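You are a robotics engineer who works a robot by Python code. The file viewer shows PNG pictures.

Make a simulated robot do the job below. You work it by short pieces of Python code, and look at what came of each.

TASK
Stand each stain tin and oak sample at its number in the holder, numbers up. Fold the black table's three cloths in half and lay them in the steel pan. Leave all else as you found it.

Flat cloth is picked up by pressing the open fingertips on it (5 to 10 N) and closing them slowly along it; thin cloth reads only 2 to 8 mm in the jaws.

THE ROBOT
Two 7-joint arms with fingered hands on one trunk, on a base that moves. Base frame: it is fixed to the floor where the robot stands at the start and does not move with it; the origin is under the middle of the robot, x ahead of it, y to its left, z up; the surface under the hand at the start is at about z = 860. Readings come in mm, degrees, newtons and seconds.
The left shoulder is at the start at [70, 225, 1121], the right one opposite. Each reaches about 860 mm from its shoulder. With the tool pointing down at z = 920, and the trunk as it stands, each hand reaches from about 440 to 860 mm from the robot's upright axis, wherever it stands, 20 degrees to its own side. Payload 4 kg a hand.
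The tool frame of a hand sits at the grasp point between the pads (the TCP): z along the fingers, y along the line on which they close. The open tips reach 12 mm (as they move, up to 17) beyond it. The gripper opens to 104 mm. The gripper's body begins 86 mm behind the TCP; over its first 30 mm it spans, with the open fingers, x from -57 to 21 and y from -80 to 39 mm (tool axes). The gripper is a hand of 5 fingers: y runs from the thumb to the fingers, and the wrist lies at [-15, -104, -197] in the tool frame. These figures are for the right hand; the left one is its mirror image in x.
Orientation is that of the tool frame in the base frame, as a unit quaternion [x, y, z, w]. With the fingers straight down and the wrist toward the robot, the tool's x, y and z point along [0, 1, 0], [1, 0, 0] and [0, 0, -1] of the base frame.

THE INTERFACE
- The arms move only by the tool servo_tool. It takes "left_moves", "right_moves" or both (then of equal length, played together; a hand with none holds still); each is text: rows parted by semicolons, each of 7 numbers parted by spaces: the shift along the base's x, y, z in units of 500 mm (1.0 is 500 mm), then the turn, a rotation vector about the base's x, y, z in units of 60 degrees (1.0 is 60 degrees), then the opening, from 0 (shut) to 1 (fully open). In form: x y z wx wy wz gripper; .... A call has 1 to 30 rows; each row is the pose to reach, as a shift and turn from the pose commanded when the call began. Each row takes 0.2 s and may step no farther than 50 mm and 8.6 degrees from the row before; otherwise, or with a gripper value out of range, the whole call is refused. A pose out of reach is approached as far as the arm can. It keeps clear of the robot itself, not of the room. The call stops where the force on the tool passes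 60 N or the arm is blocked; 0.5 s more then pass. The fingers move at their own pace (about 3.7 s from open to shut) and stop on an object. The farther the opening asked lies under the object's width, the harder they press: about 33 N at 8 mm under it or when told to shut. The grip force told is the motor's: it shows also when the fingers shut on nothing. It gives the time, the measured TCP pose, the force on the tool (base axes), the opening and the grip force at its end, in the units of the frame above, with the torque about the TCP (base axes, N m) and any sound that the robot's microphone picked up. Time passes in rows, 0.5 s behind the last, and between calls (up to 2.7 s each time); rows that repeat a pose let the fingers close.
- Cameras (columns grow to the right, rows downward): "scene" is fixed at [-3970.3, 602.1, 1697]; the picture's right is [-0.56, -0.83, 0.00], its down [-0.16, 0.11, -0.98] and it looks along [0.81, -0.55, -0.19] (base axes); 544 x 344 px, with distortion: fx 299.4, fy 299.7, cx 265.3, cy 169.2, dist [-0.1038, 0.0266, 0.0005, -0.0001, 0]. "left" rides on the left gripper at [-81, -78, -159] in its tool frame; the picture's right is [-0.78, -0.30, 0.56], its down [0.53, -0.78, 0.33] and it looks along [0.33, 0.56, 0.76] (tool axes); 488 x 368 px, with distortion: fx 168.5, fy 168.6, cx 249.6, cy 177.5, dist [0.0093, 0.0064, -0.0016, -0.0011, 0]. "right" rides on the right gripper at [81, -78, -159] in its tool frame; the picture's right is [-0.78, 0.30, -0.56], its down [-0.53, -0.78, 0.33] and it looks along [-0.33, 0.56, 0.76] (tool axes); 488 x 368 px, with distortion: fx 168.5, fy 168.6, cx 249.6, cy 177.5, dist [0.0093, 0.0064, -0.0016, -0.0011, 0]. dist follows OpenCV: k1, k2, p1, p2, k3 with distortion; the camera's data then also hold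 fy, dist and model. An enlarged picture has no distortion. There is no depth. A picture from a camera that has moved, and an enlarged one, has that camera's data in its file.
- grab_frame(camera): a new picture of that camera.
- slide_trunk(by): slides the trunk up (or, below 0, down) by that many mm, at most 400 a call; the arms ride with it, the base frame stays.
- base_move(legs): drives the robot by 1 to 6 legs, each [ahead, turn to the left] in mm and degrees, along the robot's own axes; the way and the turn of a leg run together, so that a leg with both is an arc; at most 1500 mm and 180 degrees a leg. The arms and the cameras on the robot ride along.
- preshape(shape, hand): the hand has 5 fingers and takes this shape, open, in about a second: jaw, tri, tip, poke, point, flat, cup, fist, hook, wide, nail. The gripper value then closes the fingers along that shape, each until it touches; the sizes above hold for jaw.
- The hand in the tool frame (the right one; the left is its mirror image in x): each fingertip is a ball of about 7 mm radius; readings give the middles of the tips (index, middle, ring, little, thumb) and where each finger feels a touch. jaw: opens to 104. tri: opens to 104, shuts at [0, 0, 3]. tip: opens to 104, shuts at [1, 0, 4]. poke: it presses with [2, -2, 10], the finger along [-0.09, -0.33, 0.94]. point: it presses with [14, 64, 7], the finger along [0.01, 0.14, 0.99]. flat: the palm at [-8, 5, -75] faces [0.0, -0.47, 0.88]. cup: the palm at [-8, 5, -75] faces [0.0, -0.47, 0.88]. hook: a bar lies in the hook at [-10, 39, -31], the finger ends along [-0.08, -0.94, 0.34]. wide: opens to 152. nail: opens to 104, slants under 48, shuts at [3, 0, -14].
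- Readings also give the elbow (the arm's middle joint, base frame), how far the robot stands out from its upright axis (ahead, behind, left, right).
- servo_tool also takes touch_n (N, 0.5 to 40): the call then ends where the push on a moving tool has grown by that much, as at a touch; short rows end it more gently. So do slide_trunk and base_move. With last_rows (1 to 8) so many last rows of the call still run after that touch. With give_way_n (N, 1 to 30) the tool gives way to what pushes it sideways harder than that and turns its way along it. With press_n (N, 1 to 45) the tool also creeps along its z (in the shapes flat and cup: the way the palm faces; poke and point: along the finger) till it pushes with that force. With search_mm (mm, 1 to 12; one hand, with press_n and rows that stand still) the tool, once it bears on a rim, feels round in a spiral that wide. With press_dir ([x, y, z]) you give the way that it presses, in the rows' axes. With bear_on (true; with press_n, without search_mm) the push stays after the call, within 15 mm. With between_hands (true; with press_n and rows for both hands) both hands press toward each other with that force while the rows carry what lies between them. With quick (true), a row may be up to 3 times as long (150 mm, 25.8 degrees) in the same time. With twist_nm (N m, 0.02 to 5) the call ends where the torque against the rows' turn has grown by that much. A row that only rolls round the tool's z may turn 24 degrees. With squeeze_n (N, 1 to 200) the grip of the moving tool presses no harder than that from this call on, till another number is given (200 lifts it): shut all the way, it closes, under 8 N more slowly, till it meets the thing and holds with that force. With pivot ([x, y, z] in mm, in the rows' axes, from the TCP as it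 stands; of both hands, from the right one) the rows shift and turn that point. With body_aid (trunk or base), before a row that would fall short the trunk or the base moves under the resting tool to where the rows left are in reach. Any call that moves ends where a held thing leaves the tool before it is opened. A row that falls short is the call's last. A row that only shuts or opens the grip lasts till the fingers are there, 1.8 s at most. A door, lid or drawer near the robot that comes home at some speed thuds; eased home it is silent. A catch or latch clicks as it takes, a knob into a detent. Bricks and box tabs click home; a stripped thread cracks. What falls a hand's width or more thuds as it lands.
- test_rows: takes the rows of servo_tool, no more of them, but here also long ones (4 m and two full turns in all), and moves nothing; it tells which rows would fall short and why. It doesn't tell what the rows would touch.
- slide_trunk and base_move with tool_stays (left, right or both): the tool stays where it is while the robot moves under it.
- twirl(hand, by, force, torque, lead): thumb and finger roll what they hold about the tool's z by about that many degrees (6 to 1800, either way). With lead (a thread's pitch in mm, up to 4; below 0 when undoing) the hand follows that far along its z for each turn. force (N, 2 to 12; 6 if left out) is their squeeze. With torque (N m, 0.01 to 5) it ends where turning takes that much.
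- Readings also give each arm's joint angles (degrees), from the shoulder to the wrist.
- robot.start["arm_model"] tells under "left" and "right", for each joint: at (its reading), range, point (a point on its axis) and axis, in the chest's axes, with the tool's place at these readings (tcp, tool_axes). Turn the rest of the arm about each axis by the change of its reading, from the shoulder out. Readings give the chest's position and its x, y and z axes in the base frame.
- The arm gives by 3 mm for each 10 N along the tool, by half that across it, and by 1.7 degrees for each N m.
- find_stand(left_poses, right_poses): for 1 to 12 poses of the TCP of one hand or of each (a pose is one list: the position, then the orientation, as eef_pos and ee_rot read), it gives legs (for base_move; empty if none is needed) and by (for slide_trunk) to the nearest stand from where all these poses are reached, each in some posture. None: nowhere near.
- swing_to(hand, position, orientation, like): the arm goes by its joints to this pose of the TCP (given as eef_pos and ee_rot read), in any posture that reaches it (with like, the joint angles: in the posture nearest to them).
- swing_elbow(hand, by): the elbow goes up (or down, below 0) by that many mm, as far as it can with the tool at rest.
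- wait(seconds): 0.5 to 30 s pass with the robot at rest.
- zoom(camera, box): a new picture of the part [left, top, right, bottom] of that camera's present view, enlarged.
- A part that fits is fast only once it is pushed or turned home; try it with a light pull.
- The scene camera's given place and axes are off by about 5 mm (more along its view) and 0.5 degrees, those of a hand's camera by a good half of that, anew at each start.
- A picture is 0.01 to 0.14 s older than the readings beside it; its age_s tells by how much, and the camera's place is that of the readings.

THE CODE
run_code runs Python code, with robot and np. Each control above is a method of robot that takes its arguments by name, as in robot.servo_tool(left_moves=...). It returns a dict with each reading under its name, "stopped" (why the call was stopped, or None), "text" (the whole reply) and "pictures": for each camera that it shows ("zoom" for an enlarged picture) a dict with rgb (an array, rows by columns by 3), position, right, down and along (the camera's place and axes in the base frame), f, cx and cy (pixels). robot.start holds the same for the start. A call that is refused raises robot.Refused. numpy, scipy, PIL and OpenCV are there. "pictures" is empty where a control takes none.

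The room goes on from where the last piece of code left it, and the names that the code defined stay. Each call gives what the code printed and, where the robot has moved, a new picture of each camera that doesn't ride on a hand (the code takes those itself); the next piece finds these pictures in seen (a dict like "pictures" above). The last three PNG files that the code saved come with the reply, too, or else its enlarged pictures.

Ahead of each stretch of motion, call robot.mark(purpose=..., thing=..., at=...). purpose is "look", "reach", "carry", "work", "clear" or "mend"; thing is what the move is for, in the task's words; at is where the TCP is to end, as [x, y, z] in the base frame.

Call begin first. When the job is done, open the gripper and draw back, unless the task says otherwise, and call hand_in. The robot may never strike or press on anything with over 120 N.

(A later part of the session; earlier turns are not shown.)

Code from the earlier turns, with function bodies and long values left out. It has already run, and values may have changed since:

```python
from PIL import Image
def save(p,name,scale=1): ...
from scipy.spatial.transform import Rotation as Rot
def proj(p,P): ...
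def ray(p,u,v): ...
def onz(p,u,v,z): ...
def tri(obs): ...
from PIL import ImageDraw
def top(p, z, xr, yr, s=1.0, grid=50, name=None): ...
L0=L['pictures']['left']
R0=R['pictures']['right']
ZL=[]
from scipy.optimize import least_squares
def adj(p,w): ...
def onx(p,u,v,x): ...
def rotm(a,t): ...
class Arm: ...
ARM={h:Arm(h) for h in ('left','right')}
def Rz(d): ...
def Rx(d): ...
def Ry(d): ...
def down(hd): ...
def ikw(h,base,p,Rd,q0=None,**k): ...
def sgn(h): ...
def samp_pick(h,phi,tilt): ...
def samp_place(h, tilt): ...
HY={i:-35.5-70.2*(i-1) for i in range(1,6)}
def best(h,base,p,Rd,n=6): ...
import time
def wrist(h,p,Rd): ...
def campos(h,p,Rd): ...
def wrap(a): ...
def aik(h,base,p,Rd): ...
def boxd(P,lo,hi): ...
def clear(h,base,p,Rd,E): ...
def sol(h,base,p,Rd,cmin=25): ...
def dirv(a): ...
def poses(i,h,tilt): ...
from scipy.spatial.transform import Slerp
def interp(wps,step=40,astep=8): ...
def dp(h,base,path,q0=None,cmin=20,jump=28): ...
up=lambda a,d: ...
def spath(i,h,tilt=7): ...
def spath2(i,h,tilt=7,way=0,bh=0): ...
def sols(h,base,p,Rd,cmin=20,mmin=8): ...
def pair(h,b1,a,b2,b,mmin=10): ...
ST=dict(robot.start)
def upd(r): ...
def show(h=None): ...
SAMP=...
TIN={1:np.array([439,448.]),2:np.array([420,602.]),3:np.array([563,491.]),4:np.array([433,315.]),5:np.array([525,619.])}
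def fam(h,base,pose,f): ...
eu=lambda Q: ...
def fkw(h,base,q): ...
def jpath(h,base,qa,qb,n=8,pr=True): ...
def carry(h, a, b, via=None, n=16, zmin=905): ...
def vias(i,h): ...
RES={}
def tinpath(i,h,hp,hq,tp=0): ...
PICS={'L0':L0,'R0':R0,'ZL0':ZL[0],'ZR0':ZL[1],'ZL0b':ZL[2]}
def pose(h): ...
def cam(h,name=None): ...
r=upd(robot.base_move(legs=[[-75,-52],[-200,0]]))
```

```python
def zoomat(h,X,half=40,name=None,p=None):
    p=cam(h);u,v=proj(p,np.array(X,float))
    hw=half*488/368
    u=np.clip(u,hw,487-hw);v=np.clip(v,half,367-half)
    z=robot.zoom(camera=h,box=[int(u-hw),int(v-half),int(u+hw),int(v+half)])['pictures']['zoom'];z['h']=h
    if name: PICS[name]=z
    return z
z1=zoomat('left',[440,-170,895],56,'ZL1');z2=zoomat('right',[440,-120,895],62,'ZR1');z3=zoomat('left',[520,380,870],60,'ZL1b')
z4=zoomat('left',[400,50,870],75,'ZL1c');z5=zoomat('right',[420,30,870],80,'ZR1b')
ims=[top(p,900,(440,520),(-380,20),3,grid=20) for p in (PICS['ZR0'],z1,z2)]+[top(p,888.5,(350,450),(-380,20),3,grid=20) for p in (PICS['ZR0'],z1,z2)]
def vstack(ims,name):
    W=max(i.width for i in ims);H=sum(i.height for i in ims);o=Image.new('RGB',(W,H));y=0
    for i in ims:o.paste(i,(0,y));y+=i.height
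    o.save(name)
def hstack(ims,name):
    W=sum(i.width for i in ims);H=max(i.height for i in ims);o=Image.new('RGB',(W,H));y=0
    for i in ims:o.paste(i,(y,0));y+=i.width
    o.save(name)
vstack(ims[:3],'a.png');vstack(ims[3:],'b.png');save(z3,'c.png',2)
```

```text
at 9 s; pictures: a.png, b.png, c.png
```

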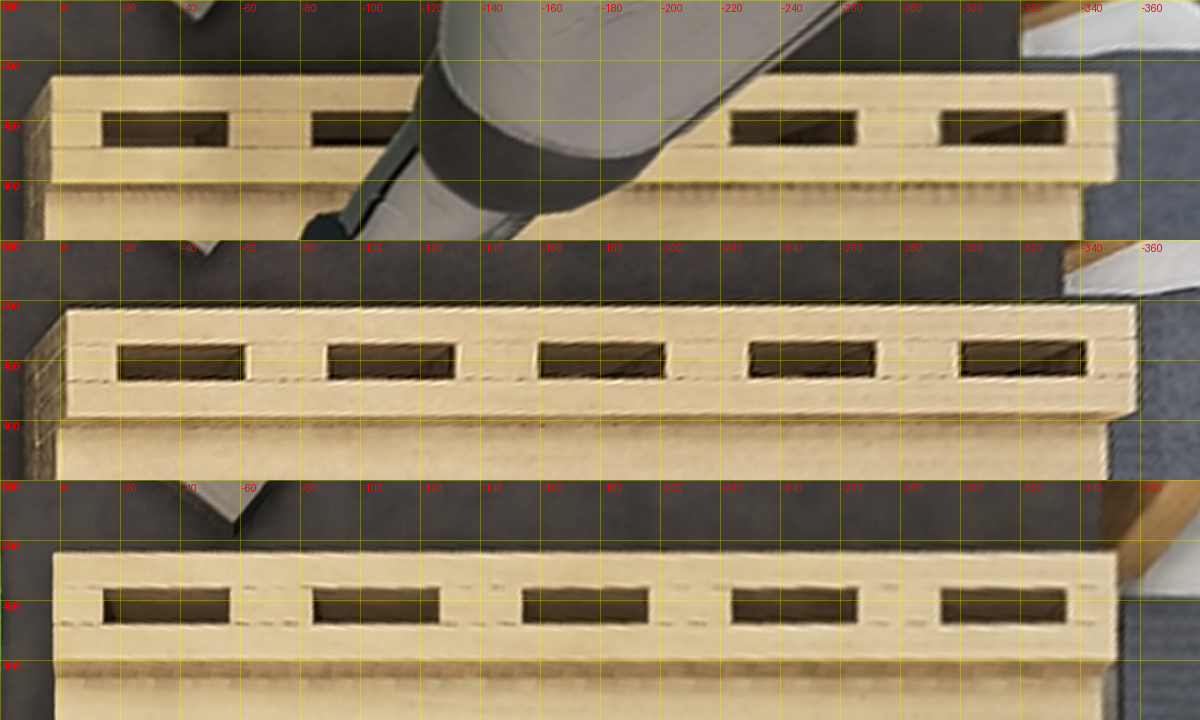

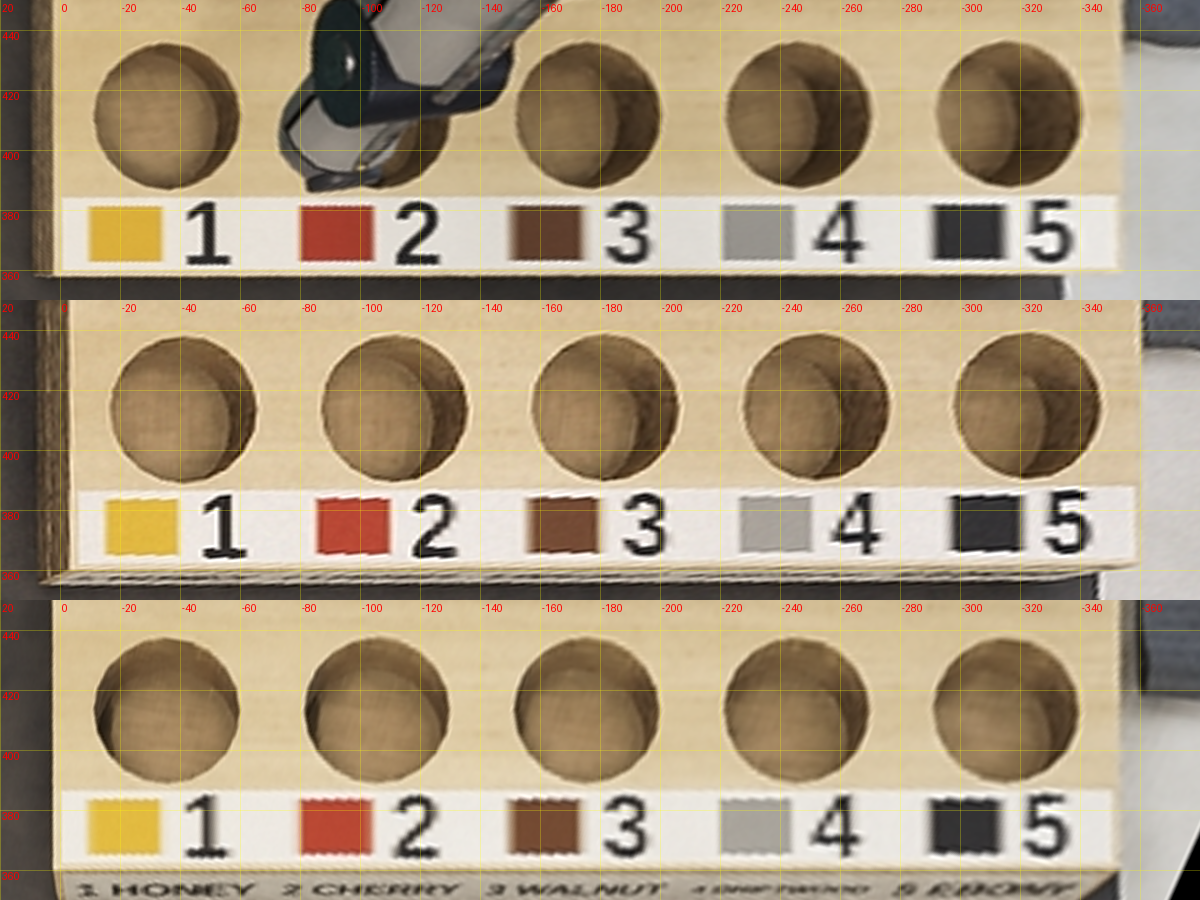

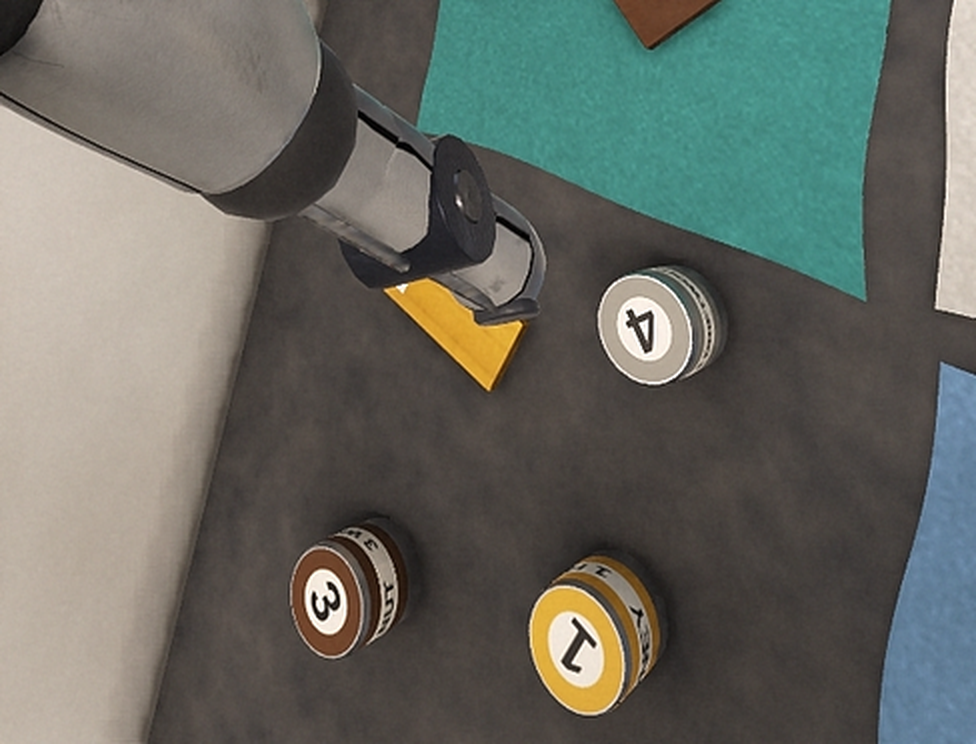

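```python
from scipy import ndimage as ndi
print(PICS['ZL1']['along'].round(4).tolist(),PICS['L1']['along'].round(4).tolist())
CAL={'left':np.zeros(6),'right':np.zeros(6)}
def cal(p,c=None):
    c=CAL[p['h']] if c is None else c
    A=np.stack([p['right'],p['down'],p['along']],1);A=Rot.from_matrix(A).as_matrix()
    A2=A@Rot.from_rotvec(np.radians(c[3:])).as_matrix();q=dict(p)
    q['position']=p['position']+A@c[:3];q['right'],q['down'],q['along']=A2.T
    return q
def blob(p,X,kind,half,area,s=4,dbg=None):
    q=cal(p);X=np.array(X,float)
    uv=proj(q,X+np.array([[a*half[0]*.6,b*half[1]*.6,0] for a in(-1,1) for b in (-1,1)]))
    H,W=p['rgb'].shape[:2]
    if not np.isfinite(uv).all() or uv.min()<1 or uv[:,0].max()>W-2 or uv[:,1].max()>H-2: return None
    im=np.asarray(top(q,X[2],(X[0]-half[0],X[0]+half[0]),(X[1]-half[1],X[1]+half[1]),s,grid=0)).astype(float)
    g=im.mean(2) if kind=='dark' else im.min(2)
    lo,hi=np.percentile(g,[12,88]) if kind=='dark' else np.percentile(g,[25,93])
    m=g<(lo+hi)/2 if kind in('dark','color') else g>(lo+hi)/2
    m=ndi.binary_fill_holes(m);m=ndi.binary_opening(m,iterations=4);lab,n=ndi.label(m)
    best=None
    for k in range(1,n+1):
        mk=lab==k;a=mk.sum()/s/s;cy,cx=ndi.center_of_mass(mk);d=np.hypot(cy/s-half[0],cx/s-half[1])
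        if abs(a/area-1)<0.22 and d<10 and not(mk[0].any() or mk[-1].any() or mk[:,0].any() or mk[:,-1].any()):
            best=(np.array([X[0]+half[0]-cy/s,X[1]+half[1]-cx/s,X[2]]),a)
    if dbg is not None: dbg.append((im,m))
    if best is None: return None
    return proj(q,best[0]),best[0],best[1]
LM={}
for i in range(1,6):
    LM[f'slot{i}']=[np.array([478,-35-69.8*(i-1),900.]),'dark',(14,30),42*12]
    LM[f'sq{i}']=[np.array([373,-21.5-70.2*(i-1),888.5]),'color',(13,20),24*18.7]
    c,phi=SAMP[i];LM[f'lab{i}']=[np.r_[c,870]+31*dirv(phi),'white',(26,26),27*27]
for i in (1,3,4): LM[f'tin{i}']=[np.r_[TIN[i],916],'white',(19,19),np.pi*13**2]
OBS=[]
def collect(names,keys=None):
    for n in names:
        s=[]
        for k,(X,kind,half,area) in LM.items():
            if keys and not any(k.startswith(x) for x in keys): continue
            r=blob(PICS[n],X,kind,half,area)
            if r is not None: OBS.append((n,k,r[0]));s.append(f'{k}{(r[1]-X)[:2].round(1)}{r[2]:.0f}')
        print(n,*s)
collect(list(PICS))
```

```text
[0.6036, -0.2329, -0.7626] [0.6036, -0.2329, -0.7626]
L0 lab1[ 4.7 -1.5]764 lab5[-1.3  0.1]697 tin1[2.8 2.1]510 tin4[1.9 1.8]521
R0 slot1[-0.8  0.3]488 sq1[-0.8  0.3]442 lab1[-0.1  0.1]731 sq2[-0.6  0.1]446 lab2[ 1.  -1.9]713 sq3[-0.6  0.3]453 lab3[ 0.9 -0.5]712 slot4[-0.6  1.2]462 sq4[-0.5  0.7]422 slot5[-0.6  0.6]463 sq5[-0.2  0.4]417
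ZL0 lab1[ 3.  -1.8]690 tin1[2.2 1.9]518 tin3[5.1 2.7]490 tin4[1.3 1.5]524
ZR0 slot1[-1.  -0.1]506 sq1[-0.9 -0.2]444 sq2[-0.7 -0.4]448 sq3[-0.5 -0.2]441 slot4[-0.6  0.1]498 sq4[-0.4 -0.5]446 lab4[ 0.1 -1.4]728 slot5[-0.5  0.1]489 sq5[-0.2 -0.5]436
ZL0b lab1[ 3.6 -1.7]706 lab5[-1.3 -0.1]691 tin1[2.6 2. ]519 tin3[5.7 3. ]497 tin4[1.6 1.6]532
L1 slot1[ 2.4 -6.3]524 slot2[ 2.7 -6.7]476 sq2[ 2.6 -6.6]450 lab2[ 3.6 -8.1]731 slot3[ 3.4 -6.5]490 lab3[ 3.5 -6.1]728 slot4[ 3.6 -7.9]491 tin3[2.9 2. ]533 tin4[0.6 0.5]535
R1 slot1[0.9 0.1]468 sq1[2.1 0. ]443 slot2[1.  0.1]456 lab2[ 3.4 -2.2]721 slot3[1.1 0.7]468 slot4[1.4 0.1]487 lab4[ 2.  -2.5]877 slot5[1.4 0.1]482
ZL1 slot1[ 1.2 -5.3]512 sq1[ 1.4 -5.7]445 slot2[ 1.6 -5.5]511 sq2[ 1.7 -5.9]452 slot3[ 1.9 -5.8]509 sq3[ 2.1 -5.9]440 slot4[ 2.3 -6.2]514 sq4[ 2.4 -6.2]450 lab4[ 3.2 -6.5]721 slot5[ 2.6 -6.5]514 sq5[ 2.7 -6.6]442
ZR1 slot1[ 0.  -0.3]499 sq1[1.5 0.2]433 slot2[ 0.  -0.4]496 sq2[ 1.5 -0.1]434 slot3[ 0.1 -0.4]498 sq3[1.6 0.5]429 slot4[ 0.1 -0.3]496 sq4[1.6 0.3]438 lab4[ 0.9 -2.5]720 slot5[ 0.1 -0. ]493 sq5[1.7 0.7]426
ZL1b tin1[0.2 0.8]520 tin3[2.1 1.9]520 tin4[-0.4  0.9]517
ZL1c slot1[ 1.3 -5.3]514 sq1[ 1.4 -5.6]433 slot2[ 1.6 -5.6]507 sq2[ 1.6 -6.2]438 lab2[ 2.8 -7.6]699 slot3[ 2. -6.]508 sq3[ 2.1 -5.9]434 lab3[ 2.5 -5.8]697 lab4[ 3.2 -6.4]747
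ZR1b slot1[ 0.3 -0.3]499 sq1[1.7 0.1]433 slot2[ 0.3 -0.5]492 sq2[ 1.7 -0.1]434 lab2[ 3.  -2.6]700 slot3[ 0.3 -0.5]495 sq3[1.8 0.4]426 slot4[ 0.4 -0.4]488 sq4[1.9 0.4]437 lab4[ 1.1 -2.6]726 slot5[ 0.4 -0.1]485 sq5[1.9 0.6]426
at 9 s; pictures: none, as the robot has not moved
```

```python
PO=np.zeros(2)
_cal=cal
def cal(p,c=None,po=None):
    q=_cal(p,c);po=PO if po is None else po
    q['cx']=p['cx']+po[0];q['cy']=p['cy']+po[1];return q
def ba(pr=True):
    global PO
    keys=sorted({k for n,k,uv in OBS});ix={k:i for i,k in enumerate(keys)}
    stn={};
    for n in {n for n,k,uv in OBS}: stn[n]=tuple(PICS[n]['position'].round(0))
    sts=sorted(set(stn.values()));si={n:sts.index(v) for n,v in stn.items()}
    X0=np.array([LM[k][0] for k in keys]);by={}
    for n,k,uv in OBS: by.setdefault(n,[]).append((ix[k],uv))
    by={n:(np.array([i for i,_ in v]),np.array([u for _,u in v])) for n,v in by.items()}
    def un(x): return {'left':x[:6],'right':x[6:12]},x[12:14],x[14:14+6*len(sts)].reshape(-1,6),x[14+6*len(sts):].reshape(-1,3)
    def f(x):
        C,po,D,X=un(x);r=[]
        for n,(I,U) in by.items():
            p=PICS[n];q=cal(p,C[p['h']]+D[si[n]],po)
            r.append(((proj(q,X[I])-U)/(0.25+0.0001*p['f'])).ravel())
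        sg=np.array([3,3,3,.3,.3,.3])
        r+=[C['left']/sg,C['right']/sg,po/0.5,(D/np.array([.5,.5,.5,.04,.04,.04])).ravel(),((X-X0)/10).ravel()]
        for g in('slot','sq','tin'):
            I=[ix[k] for k in keys if k.startswith(g) and k[len(g):].isdigit()]
            if len(I)>1:r.append((X[I,2]-X[I,2].mean())/0.2)
        return np.concatenate(r)
    x0=np.r_[CAL['left'],CAL['right'],PO,np.zeros(6*len(sts)),X0.ravel()]
    res=least_squares(f,x0,loss='soft_l1')
    C,PO,D,X=un(res.x);CAL.update(C)
    for k in keys: LM[k][0]=X[ix[k]].copy()
    if pr:
        print('cal',{h:c.round(2).tolist() for h,c in CAL.items()},'po',PO.round(2).tolist(),'rms',np.sqrt(np.mean(res.fun**2)).round(2))
        for k in keys: print(k,LM[k][0],sum(1 for o in OBS if o[1]==k),end=' | ')
        print()
OBS=[o for o in OBS if not(o[0]=='R1' and o[1]=='lab4')]
ba()
```

```text
cal {'left': [-0.91, 2.58, 0.93, -0.04, 0.21, 0.01], 'right': [0.13, 1.26, 0.23, 0.14, 0.07, -0.06]} po [-0.4, -0.3] rms 0.25
lab1 [591.7 345.3 868.4] 4 | lab2 [296.3  15.6 871. ] 5 | lab3 [427.4 122.8 870.3] 3 | lab4 [592.2  -9.  869. ] 5 | lab5 [173.1 441.6 871. ] 2 | slot1 [476.7 -36.2 900.6] 8 | slot2 [ 476.9 -106.   900.5] 6 | slot3 [ 477.2 -175.7  900.5] 6 | slot4 [ 477.5 -245.6  900.5] 7 | slot5 [ 477.7 -315.2  900.5] 6 | sq1 [372.2 -22.5 891. ] 7 | sq2 [372.4 -92.5 890.9] 7 | sq3 [ 372.6 -162.   891. ] 6 | sq4 [ 372.9 -232.   890.9] 5 | sq5 [ 373.1 -301.9  890.9] 5 | tin1 [437.8 450.6 916.2] 4 | tin3 [563.  494.  916.3] 4 | tin4 [431.1 318.2 916.2] 5 |
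at 9 s; pictures: none, as the robot has not moved
```

```python
def base():
    c=ST['chest position'];ax=ST['chest axes'][0];return (c[0],c[1],np.degrees(np.arctan2(ax[1],ax[0])),c[2])
def draw_rect(im,xr,yr,s,c,phi,L=100,W=39,col=(0,255,255)):
    d=ImageDraw.Draw(im);u=dirv(phi)[:2];v=dirv(phi+90)[:2]
    P=[np.array(c[:2])+a*L/2*u+b*W/2*v for a,b in((1,1),(1,-1),(-1,-1),(-1,1),(1,1))]
    d.line([((yr[1]-p[1])*s,(xr[1]-p[0])*s) for p in P],fill=col)
    return im
def sview(p,i,s=3,half=70):
    c,phi=SAMP[i];z=LM[f'lab{i}'][0][2];xr=(c[0]-half,c[0]+half);yr=(c[1]-half,c[1]+half)
    return draw_rect(top(cal(p),z,xr,yr,s,grid=0),xr,yr,s,c,phi)
def labang(p,i):
    X=LM[f'lab{i}'][0];im=np.asarray(top(cal(p),X[2],(X[0]-26,X[0]+26),(X[1]-26,X[1]+26),6,grid=0)).astype(float).min(2)
    lo,hi=np.percentile(im,[25,93]);m=ndi.binary_opening(ndi.binary_fill_holes(im>(lo+hi)/2),iterations=5);lab,n=ndi.label(m);m=lab==lab[156,156]
    yy,xx=np.nonzero(m);zc=-(yy-yy.mean())-1j*(xx-xx.mean());a=np.degrees(np.angle(-(zc**4).sum()))/4
    return SAMP[i][1]+((a-SAMP[i][1]+45)%90-45)
for i,ns in {1:['ZL0','R0','ZL0b'],2:['ZR1b','ZL1c','R0'],3:['ZL1c','R0'],4:['ZR0','ZR1','ZL1'],5:['ZL0b','L0']}.items():
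    an=[labang(PICS[n],i) for n in ns];print(i,np.round(an,1));phi=np.mean(an);SAMP[i]=(LM[f'lab{i}'][0][:2]-31*dirv(phi)[:2],phi)
hstack([sview(PICS[n],i) for n,i in(('ZL0',1),('ZR1b',2),('ZL1c',3))],'a.png');hstack([sview(PICS[n],i) for n,i in(('ZR0',4),('ZL0b',5))],'b.png')
print(SAMP)
def poses(i,h,tilt,zp=None):
    c,phi=SAMP[i];s=LM[f'slot{i}'][0]
    return (np.r_[c,LM[f'lab{i}'][0][2]+2]+31*dirv(phi),samp_pick(h,phi,tilt)),(np.array([s[0]-2,s[1],952]),samp_place(h,tilt))
a,b=poses(1,'left',4);path=[up(a,140),up(a,100),up(a,50)]+carry('left',a,b)
v,_,tr=dp('left',base(),path,jump=30);print(v);print(tr[::3].round())
_=jpath('left',base(),np.array(ST['left_joint angles']),tr[0,:7],10)
```

```text
1 [-17.5 -17.6 -17.1]
2 [-25.1 -25.  -25.1]
3 [-133.3 -133.1]
4 [51.1 51.1 50.6]
5 [96.7 96.7]
{1: (array([562.2, 354.6]), np.float64(-17.385492208593153)), 2: (array([268.2,  28.7]), np.float64(-25.081227297226263)), 3: (array([448.6, 145.3]), np.float64(-133.20498038901576)), 4: (array([572.6, -33.1]), np.float64(50.933127320169945)), 5: (array([176.8, 410.8]), np.float64(96.70122983867088))}
18.597119013282903
[[  83.   16.  109.   70.   57.   48. -125.  305.   97. 1305.]
 [  51.   18.   89.   48.   91.   60. -114.  273.  163. 1156.]
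 [  32.   11.   55.   73.  126.   80. -108.  201.  183. 1083.]
 [  19.    7.   36.   87.  133.   85.  -85.  146.  209. 1048.]
 [  13.    6.   19.   92.  128.   87.  -60.  120.  225. 1036.]
 [  15.    3.    7.   86.  115.   87.  -36.  108.  207. 1036.]
 [  21.    1.   -4.   69.  103.   92.  -11.  116.  168. 1049.]
 [  32.   -3.   -8.   40.   97.   96.   15.  132.  110. 1082.]]
[-28.  73.  71. 126.  87. -98.  20.] tcp [ 379.  187. 1294.] end [ 443.  237. 1294.] cam [ 267.  199. 1453.] W [ 327.  279. 1491.] E [ 264.  498. 1279.] 206
[-17.  67.  75. 120.  84. -83.   5.] tcp [ 439.  192. 1389.] end [ 505.  240. 1392.] cam [ 285.  260. 1487.] W [ 337.  350. 1511.] E [ 259.  489. 1244.] 201
[ -6.  62.  79. 114.  81. -69.  -9.] tcp [ 487.  251. 1488.] end [ 546.  306. 1497.] cam [ 306.  323. 1497.] W [ 344.  422. 1506.] E [ 259.  468. 1211.] 195
[  5.  56.  83. 109.  78. -54. -24.] tcp [ 517.  359. 1556.] end [ 559.  428. 1564.] cam [ 336.  382. 1488.] W [ 352.  487. 1476.] E [ 265.  437. 1182.] 187
[ 16.  50.  86. 103.  75. -39. -38.] tcp [ 531.  493. 1567.] end [ 549.  572. 1560.] cam [ 374.  437. 1465.] W [ 364.  535. 1424.] E [ 274.  395. 1162.] 178
[ 27.  44.  90.  98.  72. -25. -53.] tcp [ 538.  617. 1509.] end [ 529.  692. 1480.] cam [ 422.  484. 1427.] W [ 383.  557. 1359.] E [ 286.  346. 1153.] 168
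[ 38.  39.  94.  92.  69. -10. -67.] tcp [ 545.  695. 1394.] end [ 511.  751. 1347.] cam [ 475.  515. 1370.] W [ 412.  548. 1290.] E [ 298.  292. 1157.] 159
[ 49.  33.  98.  86.  66.   4. -82.] tcp [ 558.  702. 1252.] end [ 503.  732. 1201.] cam [ 532.  515. 1298.] W [ 449.  508. 1230.] E [ 308.  237. 1175.] 152
[ 61.  27. 101.  81.  63.  19. -96.] tcp [ 576.  633. 1120.] end [ 505.  644. 1083.] cam [ 587.  469. 1225.] W [ 490.  439. 1191.] E [ 314.  184. 1207.] 147
[  72.   21.  105.   75.   60.   34. -111.] tcp [ 590.  504. 1034.] end [ 511.  513. 1019.] cam [ 632.  375. 1173.] W [ 529.  349. 1182.] E [ 313.  136. 1251.] 118
[  83.   16.  109.   70.   57.   48. -125.] tcp [ 592.  345. 1011.] end [ 515.  369. 1016.] cam [ 656.  243. 1164.] W [ 559.  246. 1208.] E [ 305.   97. 1305.] 88
at 9 s; pictures: a.png, b.png
```

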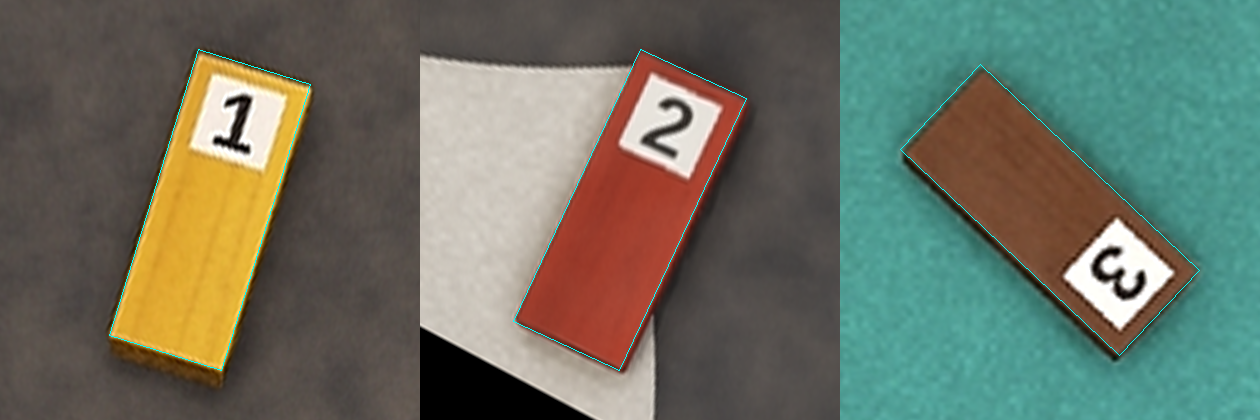

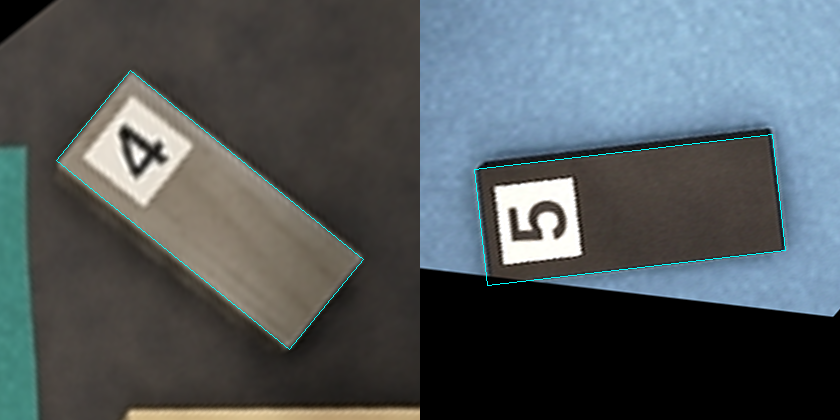

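```python
CMD={h:pose(h) for h in ARM};GR={'left':1.0,'right':1.0}
def rows_txt(h,path,g,ref=None):
    p0,Ra=CMD[h] if ref is None else ref
    if np.isscalar(g): g=[g]*len(path)
    return '; '.join(' '.join(f'{x:.5f}' for x in np.r_[(np.array(p,float)-p0)/500,np.degrees(Rot.from_matrix(Rm@Ra.T).as_rotvec())/60,gg]) for (p,Rm),gg in zip(path,g))
def test(h,path):
    r=robot.test_rows(**{h+'_moves':rows_txt(h,path,GR[h])});return r['text'].split('\n')[0]
q0=np.array(ST['left_joint angles'])
p1=interp([pose('left'),up(a,60),a],step=50,astep=10)
v,k,tr=dp('left',base(),p1,q0=q0,jump=30);print(v,k,len(p1))
if tr is not None: print(tr[::2].round())
v,k,tr=dp('left',base(),p1+carry('left',a,b),q0=q0,jump=30);print(v,k)
if tr is not None: print(tr[::2].round())
print(test('left',[up(a,60),a]))
print(test('left',[up(a,60),a]+carry('left',a,b,n=6)))
```

```text
15.462805748157646 16 16
[[ -34.   74.   75.  126.   88.  -96.   20.  261.  503. 1285.]
 [ -30.   66.   65.  128.   70.  -98.   31.  242.  506. 1245.]
 [ -33.   62.   57.  127.   54.  -96.   44.  226.  513. 1229.]
 [ -33.   62.   46.  122.   41.  -96.   60.  225.  510. 1222.]
 [ -23.   61.   32.  111.   30.  -98.   73.  234.  491. 1203.]
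 [ -11.   60.   17.   96.   25.  -99.   87.  251.  463. 1191.]
 [   5.   55.    5.   74.   18.  -99.   95.  268.  413. 1166.]
 [  17.   46.    7.   55.    4.  -93.   95.  271.  354. 1137.]]
-1 32
every row is in reach
left hand would fall short: row 10, 11, 12 (row 10: joint 7 at its end (1 is at the shoulder); short by 39.0 mm and 11.0 degrees; another posture of the arm reaches the last pose; with body_aid the robot looks for a place from which the rows are in reach)
at 9 s; pictures: scene
```

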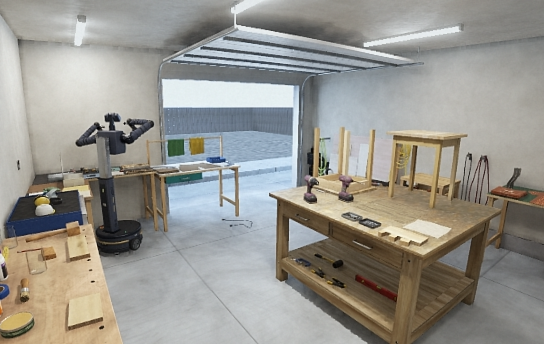

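```python
B0=base()
for bz in (1250,1300,1350):
    for bh in (-52,-70):
        Q,E,m=sols('left',(B0[0],B0[1],bh,bz),*up(b,8),mmin=0);k=(Q[:,5]>0)&(Q[:,4]>0)
        i=np.where(k,Q[:,6],999).argmin();print(bz,bh,Q[i].round(),E[i].round())
def segd(P,A,Bb):
    t=np.clip((P-A)@(Bb-A)/((Bb-A)@(Bb-A)),0,1);return np.linalg.norm(P-A-t[:,None]*(Bb-A),axis=1)
out=[]
for pos in ([500,330,1050],[540,340,1000],[480,420,1100],[520,400,1020],[450,450,1150]):
  for hd in (73,50,30):
    for tl in (0,25,45):
        P=(np.array(pos,float),down(hd)@Rx(-tl))
        Q,E,m=sols('left',B0,*P,mmin=12);k=np.nonzero(Q[:,5]>10)[0][::2] if len(Q) else []
        for j in k:
            if abs(Q[j,4]-q0[4])>120: continue
            X=np.array([fkw('left',B0,q0+(Q[j]-q0)*f)[0] for f in np.linspace(0,1,9)])
            out.append((segd(X,X[0],X[-1]).max(),X[:,0].max(),pos,hd,tl,Q[j]))
out.sort(key=lambda o:o[0])
for o in out[:15]: print(round(o[0]),round(o[1]),o[2:5],o[5].round())
```

```text
1250 -52 [28. -6. -2. 64. 88. 94. -4.] [107. 119. 969.]
1250 -70 [ 15.   2.  15.  83.  91.  92. -10.] [ 97. 112. 937.]
1300 -52 [29. -6. -1. 52. 89. 93.  6.] [ 111.  114. 1023.]
1300 -70 [16.  0. 18. 73. 89. 90. -1.] [ 90. 106. 987.]
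1350 -52 [34. -6. -0. 35. 89. 93. 19.] [ 126.   98. 1088.]
1350 -70 [17.  2. 18. 62. 90. 90.  9.] [  99.  101. 1040.]
135 535 ([480, 420, 1100], 30, 45) [-49.  34.  39. 127. 148.  78. -95.]
137 534 ([480, 420, 1100], 30, 45) [ -44.   29.   40.  127.  147.   74. -101.]
140 533 ([480, 420, 1100], 30, 45) [ -39.   24.   42.  127.  146.   70. -107.]
145 531 ([480, 420, 1100], 30, 45) [ -33.   18.   44.  127.  145.   66. -114.]
150 529 ([480, 420, 1100], 30, 45) [ -28.   14.   47.  127.  145.   62. -121.]
151 557 ([500, 330, 1050], 30, 45) [ -18.   14.   30.  118.  128.   67. -112.]
151 556 ([500, 330, 1050], 30, 45) [ -14.    8.   33.  118.  127.   62. -117.]
152 558 ([500, 330, 1050], 30, 45) [ -21.   20.   26.  118.  131.   73. -108.]
152 554 ([500, 330, 1050], 30, 45) [ -11.    3.   37.  118.  125.   56. -122.]
153 528 ([480, 420, 1100], 30, 45) [ -26.   11.   48.  127.  145.   60. -124.]
154 559 ([500, 330, 1050], 30, 45) [ -24.   26.   23.  118.  133.   78. -103.]
155 552 ([500, 330, 1050], 30, 45) [  -6.   -2.   42.  118.  125.   50. -127.]
157 559 ([500, 330, 1050], 30, 45) [-27.  32.  20. 118. 136.  83. -98.]
157 580 ([520, 400, 1020], 30, 45) [-29.  23.  33. 110. 134.  63. -99.]
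158 579 ([520, 400, 1020], 30, 45) [ -25.   17.   37.  110.  133.   58. -104.]
at 9 s; pictures: none, as the robot has not moved
```

```python
seen_=set()
for o in out:
    key=(tuple(o[2]),o[3],o[4])
    if key in seen_ or o[0]>195: continue
    seen_.add(key)
    P=(np.array(o[2],float),down(o[3])@Rx(-o[4]))
    v,k,tr=dp('left',B0,interp([P,up(a,60),a],step=40,astep=8)+carry('left',a,b),q0=o[5],jump=20)
    print(round(o[0]),round(o[1]),o[2:5],o[5].round(),round(v))
P=(np.array([500,330,1050.]),down(30)@Rx(-45))
_=jpath('left',B0,q0,np.array([-11,3,37,118,125,56,-122.]),8)
```

```text
135 535 ([480, 420, 1100], 30, 45) [-49.  34.  39. 127. 148.  78. -95.] 17
151 557 ([500, 330, 1050], 30, 45) [ -18.   14.   30.  118.  128.   67. -112.] 19
157 580 ([520, 400, 1020], 30, 45) [-29.  23.  33. 110. 134.  63. -99.] 19
172 600 ([540, 340, 1000], 30, 45) [ -11.   10.   35.  104.  122.   54. -109.] 19
183 532 ([450, 450, 1150], 50, 45) [ -34.   32.   42.  131.  144.   99. -110.] 13
185 569 ([480, 420, 1100], 50, 45) [ -28.   35.   30.  120.  140.   99. -102.] 19
[-28.  73.  71. 126.  87. -98.  20.] tcp [ 379.  187. 1294.] end [ 443.  237. 1294.] cam [ 267.  199. 1453.] W [ 327.  279. 1491.] E [ 264.  498. 1279.] 206
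[-26.  64.  67. 125.  92. -79.   2.] tcp [ 389.  148. 1293.] end [ 464.  180. 1290.] cam [ 272.  231. 1424.] W [ 347.  304. 1448.] E [ 241.  502. 1234.] 198
[-24.  56.  63. 124.  97. -60. -16.] tcp [ 409.  121. 1312.] end [ 486.  145. 1314.] cam [ 282.  250. 1385.] W [ 360.  321. 1400.] E [ 215.  498. 1190.] 186
[-22.  47.  58. 123. 101. -40. -33.] tcp [ 441.  120. 1339.] end [ 515.  151. 1347.] cam [ 297.  251. 1342.] W [ 367.  331. 1348.] E [ 186.  486. 1148.] 171
[-20.  38.  54. 122. 106. -21. -51.] tcp [ 483.  150. 1353.] end [ 546.  199. 1362.] cam [ 317.  238. 1302.] W [ 367.  332. 1295.] E [ 156.  466. 1111.] 153
[-18.  29.  50. 121. 111.  -2. -69.] tcp [ 526.  204. 1336.] end [ 568.  274. 1335.] cam [ 344.  220. 1268.] W [ 360.  322. 1242.] E [ 124.  440. 1079.] 125
[-15.  21.  46. 120. 116.  18. -87.] tcp [ 553.  268. 1274.] end [ 565.  347. 1262.] cam [ 374.  206. 1228.] W [ 348.  303. 1193.] E [  91.  408. 1053.] 107
[ -13.   12.   41.  119.  120.   37. -104.] tcp [ 548.  315. 1171.] end [ 528.  393. 1158.] cam [ 396.  194. 1175.] W [ 329.  273. 1150.] E [  57.  371. 1035.] 85
[ -11.    3.   37.  118.  125.   56. -122.] tcp [ 498.  329. 1051.] end [ 458.  399. 1051.] cam [ 393.  175. 1106.] W [ 306.  235. 1115.] E [  24.  330. 1024.] 60
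at 9 s; pictures: none, as the robot has not moved
```

```python
def quat(Rm): return [float(x) for x in Rot.from_matrix(Rm).as_quat()]
def swing(h,P,like=None):
    kw={} if like is None else {'like':[float(x) for x in like]}
    r=upd(robot.swing_to(hand=h,position=[float(x) for x in P[0]],orientation=quat(P[1]),**kw));CMD[h]=(np.array(P[0],float),P[1]);show(h);return r
robot.mark(purpose='reach',thing='oak sample 1',at=[592,345,870])
r=swing('left',P,[-14,8,33,118,127,62,-117])
print(test('left',[up(a,60),a]+carry('left',a,b,n=6)))
save(cam('left','L2'),'l.png',2)
z=zoomat('left',[520,420,880],70,'ZL2');save(z,'z.png',2)
```

```text
left pos [500.1, 329.3, 1049.1] F [2.2, -0.8, 2.7] gap 102.1 gf 0.1 q [-20.5, 19.1, 26.4, 117.5, 129.9, 71.9, -108.3] elb [65.0, 419.0, 1054.0]
t 13.3 base [-193.1, 195.6, -52.1] chest [-190.8, 192.6, 1349.8] stopped None
every row is in reach
at 13 s; pictures: scene, l.png, z.png
```

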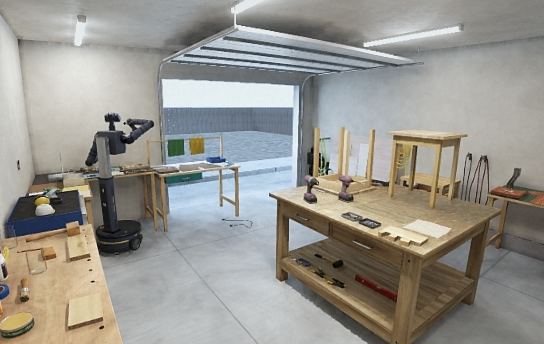

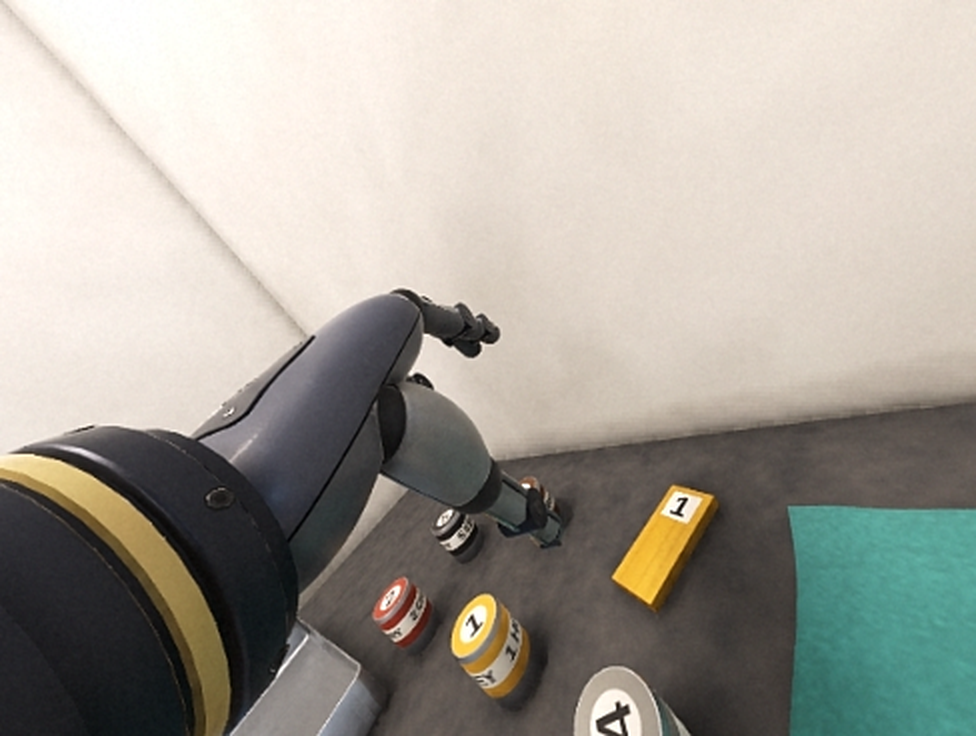

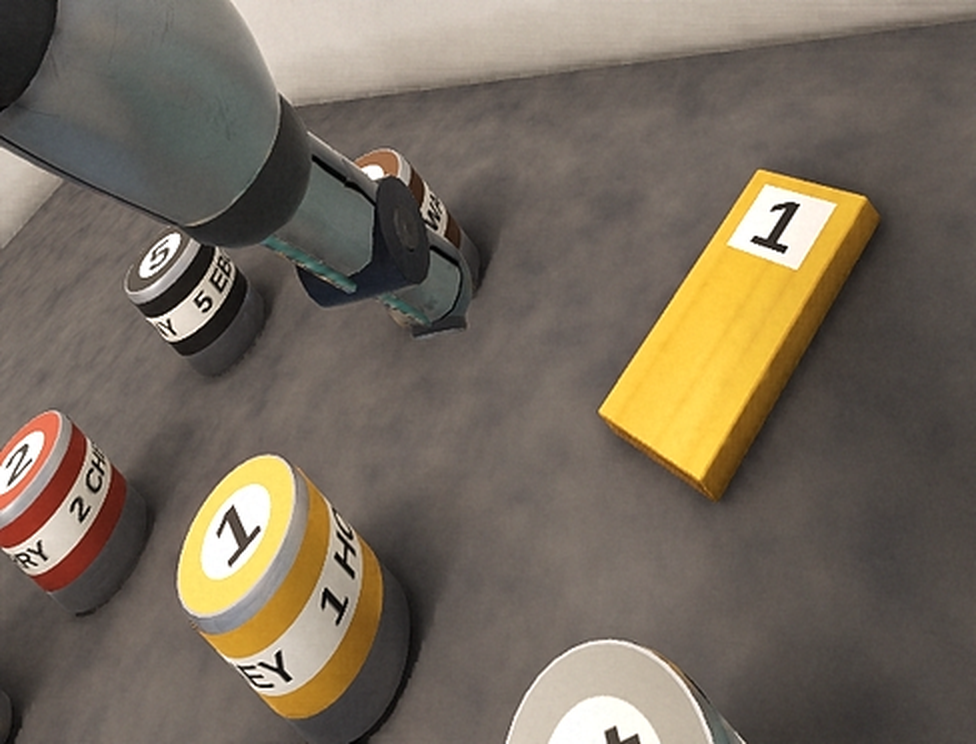

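```python
zc=cal(PICS['ZL2'])
t5=onz(zc,160/2,255/2,916.2);t2=onz(cal(PICS['L2']),390/2,600/2,916.2);print(t5,t2)
LM['tin5']=[t5,'white',(19,19),np.pi*13**2];LM['tin2']=[t2,'white',(19,19),np.pi*13**2]
collect(['ZL2','L2']);ba()
zc=cal(PICS['ZL2']);zt=LM['lab1'][0][2]
c1=onz(zc,699/2,485/2,zt);print('top corner',c1,[ (t,proj(zc,c1-[0,0,t])*2) for t in (8,9,10)],'seen 718,500')
print('wall',onz(zc,400/2,92/2,860),onz(zc,900/2,30/2,860))
def go(h,path,g=None,pr=True,**kw):
    """path: list of poses (rows)"""
    g=GR[h] if g is None else g
    gl=[g]*len(path) if np.isscalar(g) else list(g)
    r=upd(robot.servo_tool(**{h+'_moves':rows_txt(h,path,gl)},**kw));GR[h]=gl[-1]
    CMD[h]=(np.array(path[-1][0],float),path[-1][1])
    if r['stopped'] or 'press_n' in kw or 'touch_n' in kw: CMD[h]=pose(h)
    if pr:
        show(h)
        ex=[l for l in r['text'].split('\n') if not l.startswith(('left_','right_','time','trunk travel','robot x','stands out','chest')) or 'touch' in l]
        if ex: print(ex)
    return r
def smooth(wps,step=42,astep=7.5,ease=True):
    """rows through waypoints (first = present pose), corners rounded, eased at both ends"""
    d=interp(wps,step=2,astep=0.4);P=np.array([p for p,_ in d]);Rs=Rot.from_matrix(np.array([r for _,r in d]))
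    if len(P)>30:
        Pp=np.r_[2*P[0]-P[25:0:-1],P,2*P[-1]-P[-2:-27:-1]];P=ndi.gaussian_filter1d(Pp,5,axis=0)[25:-25];P[0]=d[0][0];P[-1]=d[-1][0]
    ds=np.maximum(np.linalg.norm(np.diff(P,axis=0),axis=1)/step,np.degrees((Rs[1:]*Rs[:-1].inv()).magnitude())/astep);s=np.r_[0,np.cumsum(ds+1e-9)]
    n=int(np.ceil(s[-1]+(1.0 if ease else 0)));w=np.ones(n)
    if ease and n>2: w[0]=0.6;w[-1]=0.4
    if w.sum()<s[-1]: w=np.r_[w[:1],1,w[1:]]
    t=np.cumsum(w)/w.sum()*s[-1];t[-1]=s[-1];sl=Slerp(s,Rs)
    return [(np.array([np.interp(x,s,P[:,k]) for k in range(3)]),sl(x).as_matrix()) for x in t]
c,phi=SAMP[1];SAMP[1]=(LM['lab1'][0][:2]-31*dirv(phi)[:2],phi)
a,b=poses(1,'left',4)
path=smooth([CMD['left'],up(a,75),up(a,30)]);print(len(path))
r=go('left',path,0.55);print(ST['left_fingertips'])
save(cam('left','L3'),'l.png',2);z=zoomat('left',[575,350,870],60,'ZL3');save(z,'z.png',2)
```

```text
[521.7 613.1 916.2] [420.5 594.6 916.2]
ZL2 lab1[-0.2 -2.3]674 tin1[ 0.4 -2.7]512 tin5[0.5 2. ]526
L2 lab1[-0.2 -2.2]684 tin5[0.5 2. ]525
cal {'left': [-1.42, 1.67, 1.01, -0.02, 0.25, 0.12], 'right': [0.78, 1.45, 0.65, 0.07, 0.09, 0.04]} po [-0.41, -0.3] rms 0.24
lab1 [593.  344.5 867.6] 6 | lab2 [296.3  14.9 870.5] 5 | lab3 [427.8 121.9 869.5] 3 | lab4 [592.5 -10.4 868.4] 5 | lab5 [173.6 441.9 870.9] 2 | slot1 [476.9 -37.3 900. ] 8 | slot2 [ 476.9 -107.2  900. ] 6 | slot3 [ 477. -177.  900.] 6 | slot4 [ 477.2 -246.9  900. ] 7 | slot5 [ 477.2 -316.6  900. ] 6 | sq1 [372.2 -23.4 890.5] 7 | sq2 [372.3 -93.5 890.4] 7 | sq3 [ 372.4 -163.   890.5] 6 | sq4 [ 372.5 -233.1  890.4] 5 | sq5 [ 372.6 -303.   890.4] 5 | tin1 [438.9 450.3 916.1] 5 | tin3 [564.3 493.5 916.1] 4 | tin4 [431.9 317.7 916.1] 5 | tin5 [523.6 618.7 916.1] 2 | 
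top corner [508.6 348.9 867.6] [(8, array([715.1, 505.1])), (9, array([717.1, 507.5])), (10, array([719.1, 510. ]))] seen 718,500
wall [688.7 604.6 860. ] [688.  321.7 860. ]
11
left pos [592.8, 344.7, 899.4] F [0.2, 0.3, 1.3] gap 55.4 gf 0.0 q [29.1, 26.5, 45.0, 54.0, 139.6, 85.3, -106.8] elb [250.0, 254.0, 1105.0]
t 15.9 base [-193.1, 195.6, -52.1] chest [-190.8, 192.7, 1350.1] stopped None
["left joints allow a turn about the tool's z of: [50.0, -30.0]"]
[[-8.8, 35.6, 3.2], [9.1, 34.4, 3.7], [24.4, -6.8, -55.2], [36.2, -7.5, -62.3], [-0.2, -35.9, 2.8]]
at 16 s; pictures: scene, l.png, z.png
```

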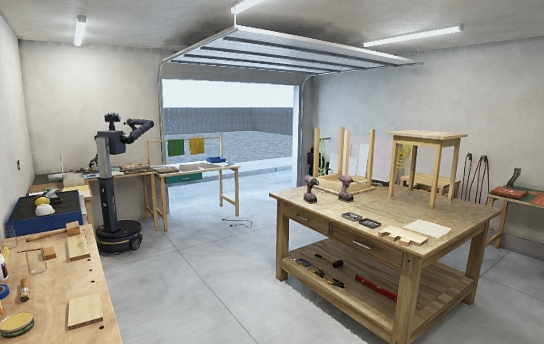

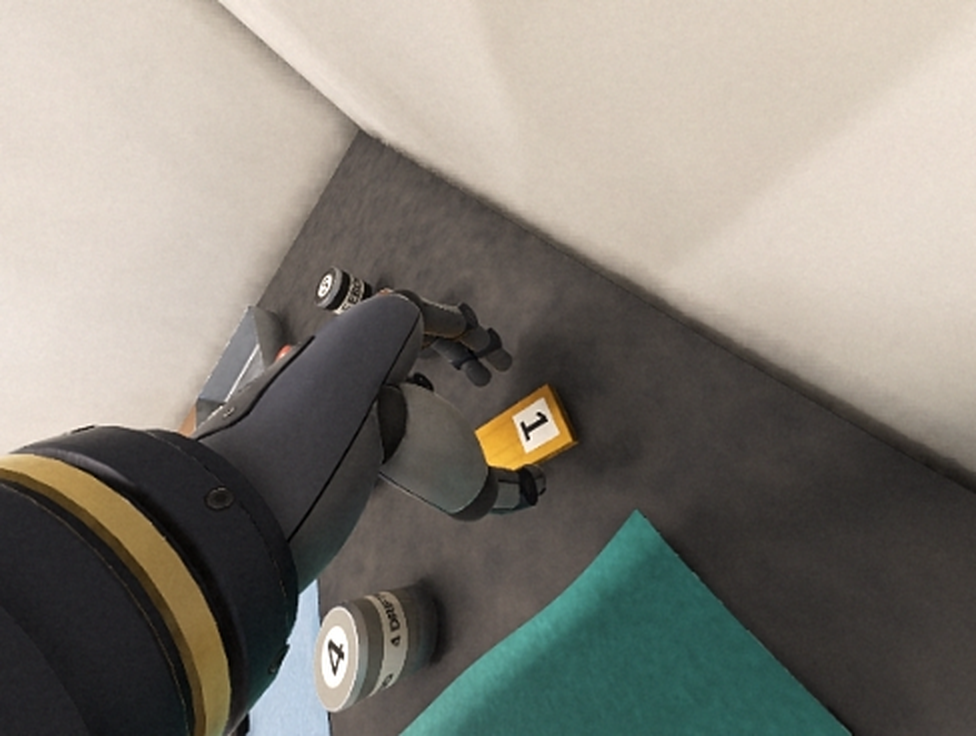

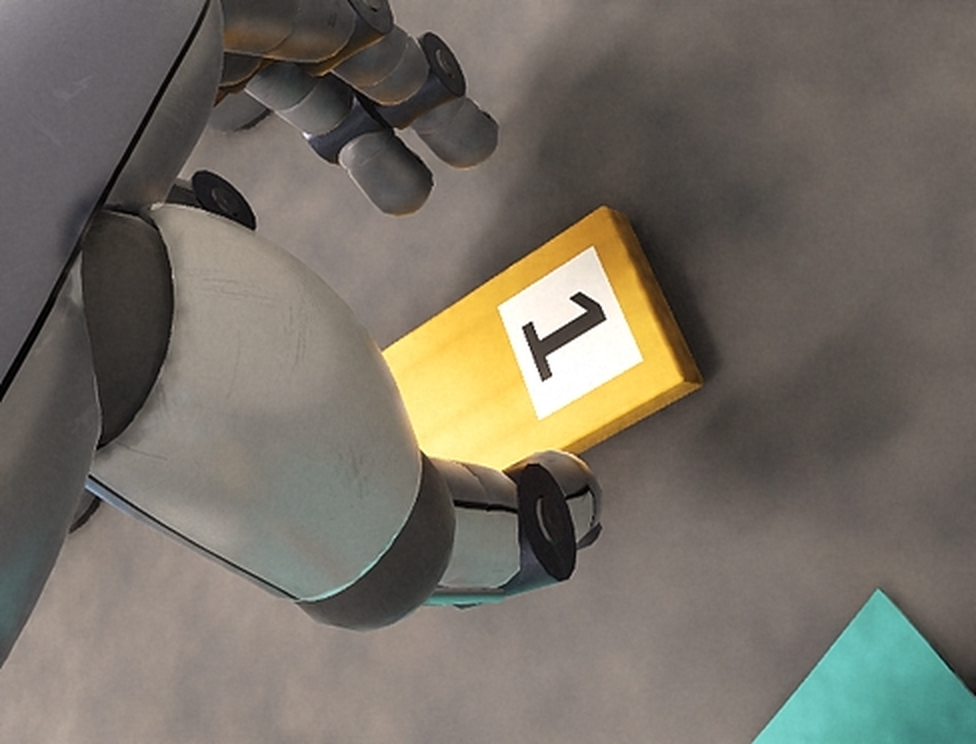

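```python
collect(['ZL3','L3']);ba()
zc=cal(PICS['ZL3']);zt=LM['lab1'][0][2]
for tp,bt in [((686,380),(703,385)),((605,206),(626,215))]:
    c1=onz(zc,tp[0]/2,tp[1]/2,zt);print('top corner',c1,[ (t,proj(zc,c1-[0,0,t])*2) for t in (8,9,10)],'seen',bt)
print(labang(PICS['ZL3'],1))
# fingertip check
p,Rm=pose('left')
for t in ST['left_fingertips'][:2]+ST['left_fingertips'][4:]: print(proj(zc,p+Rm@np.array(t))*2)
X=LM['lab1'][0];im=top(zc,zt,(X[0]-35,X[0]+35),(X[1]-35,X[1]+35),10,grid=10);im.save('a.png')
```

```text
ZL3 lab1[-1.1 -0.9]691
L3 lab1[-1.2 -0.9]693 tin4[-1.5 -0.6]542 tin5[-0.2 -0. ]556
cal {'left': [-1.23, 1.16, 0.43, 0.05, 0.25, 0.17], 'right': [1.49, 1.81, 0.22, 0.05, 0.12, 0.1]} po [-0.41, -0.3] rms 0.24
lab1 [592.9 343.5 868.6] 8 | lab2 [296.   14.3 870.8] 5 | lab3 [427.7 121.3 870. ] 3 | lab4 [592.4 -11.3 868.8] 5 | lab5 [173.8 441.6 870.9] 2 | slot1 [476.6 -38.1 900.5] 8 | slot2 [ 476.6 -108.   900.4] 6 | slot3 [ 476.6 -177.9  900.4] 6 | slot4 [ 476.6 -247.9  900.4] 7 | slot5 [ 476.6 -317.6  900.4] 6 | sq1 [371.9 -24.  890.9] 7 | sq2 [371.9 -94.2 890.8] 7 | sq3 [ 371.9 -163.8  890.8] 6 | sq4 [ 371.9 -234.   890.8] 5 | sq5 [ 371.9 -303.9  890.8] 5 | tin1 [439.1 449.5 916.8] 5 | tin3 [564.5 492.5 916.9] 4 | tin4 [431.8 317.  916.9] 6 | tin5 [524.3 618.7 916.8] 3 | 
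top corner [605.2 317.9 868.6] [(8, array([704.5, 384.3])), (9, array([706.7, 384.9])), (10, array([708.9, 385.4]))] seen (703, 385)
top corner [617.  355.5 868.6] [(8, array([623.8, 214.6])), (9, array([626.1, 215.6])), (10, array([628.4, 216.6]))] seen (626, 215)
-17.8021415569193
[460.3 131.7]
[396.3 182.9]
[548.6 495.5]
at 16 s; pictures: a.png
```

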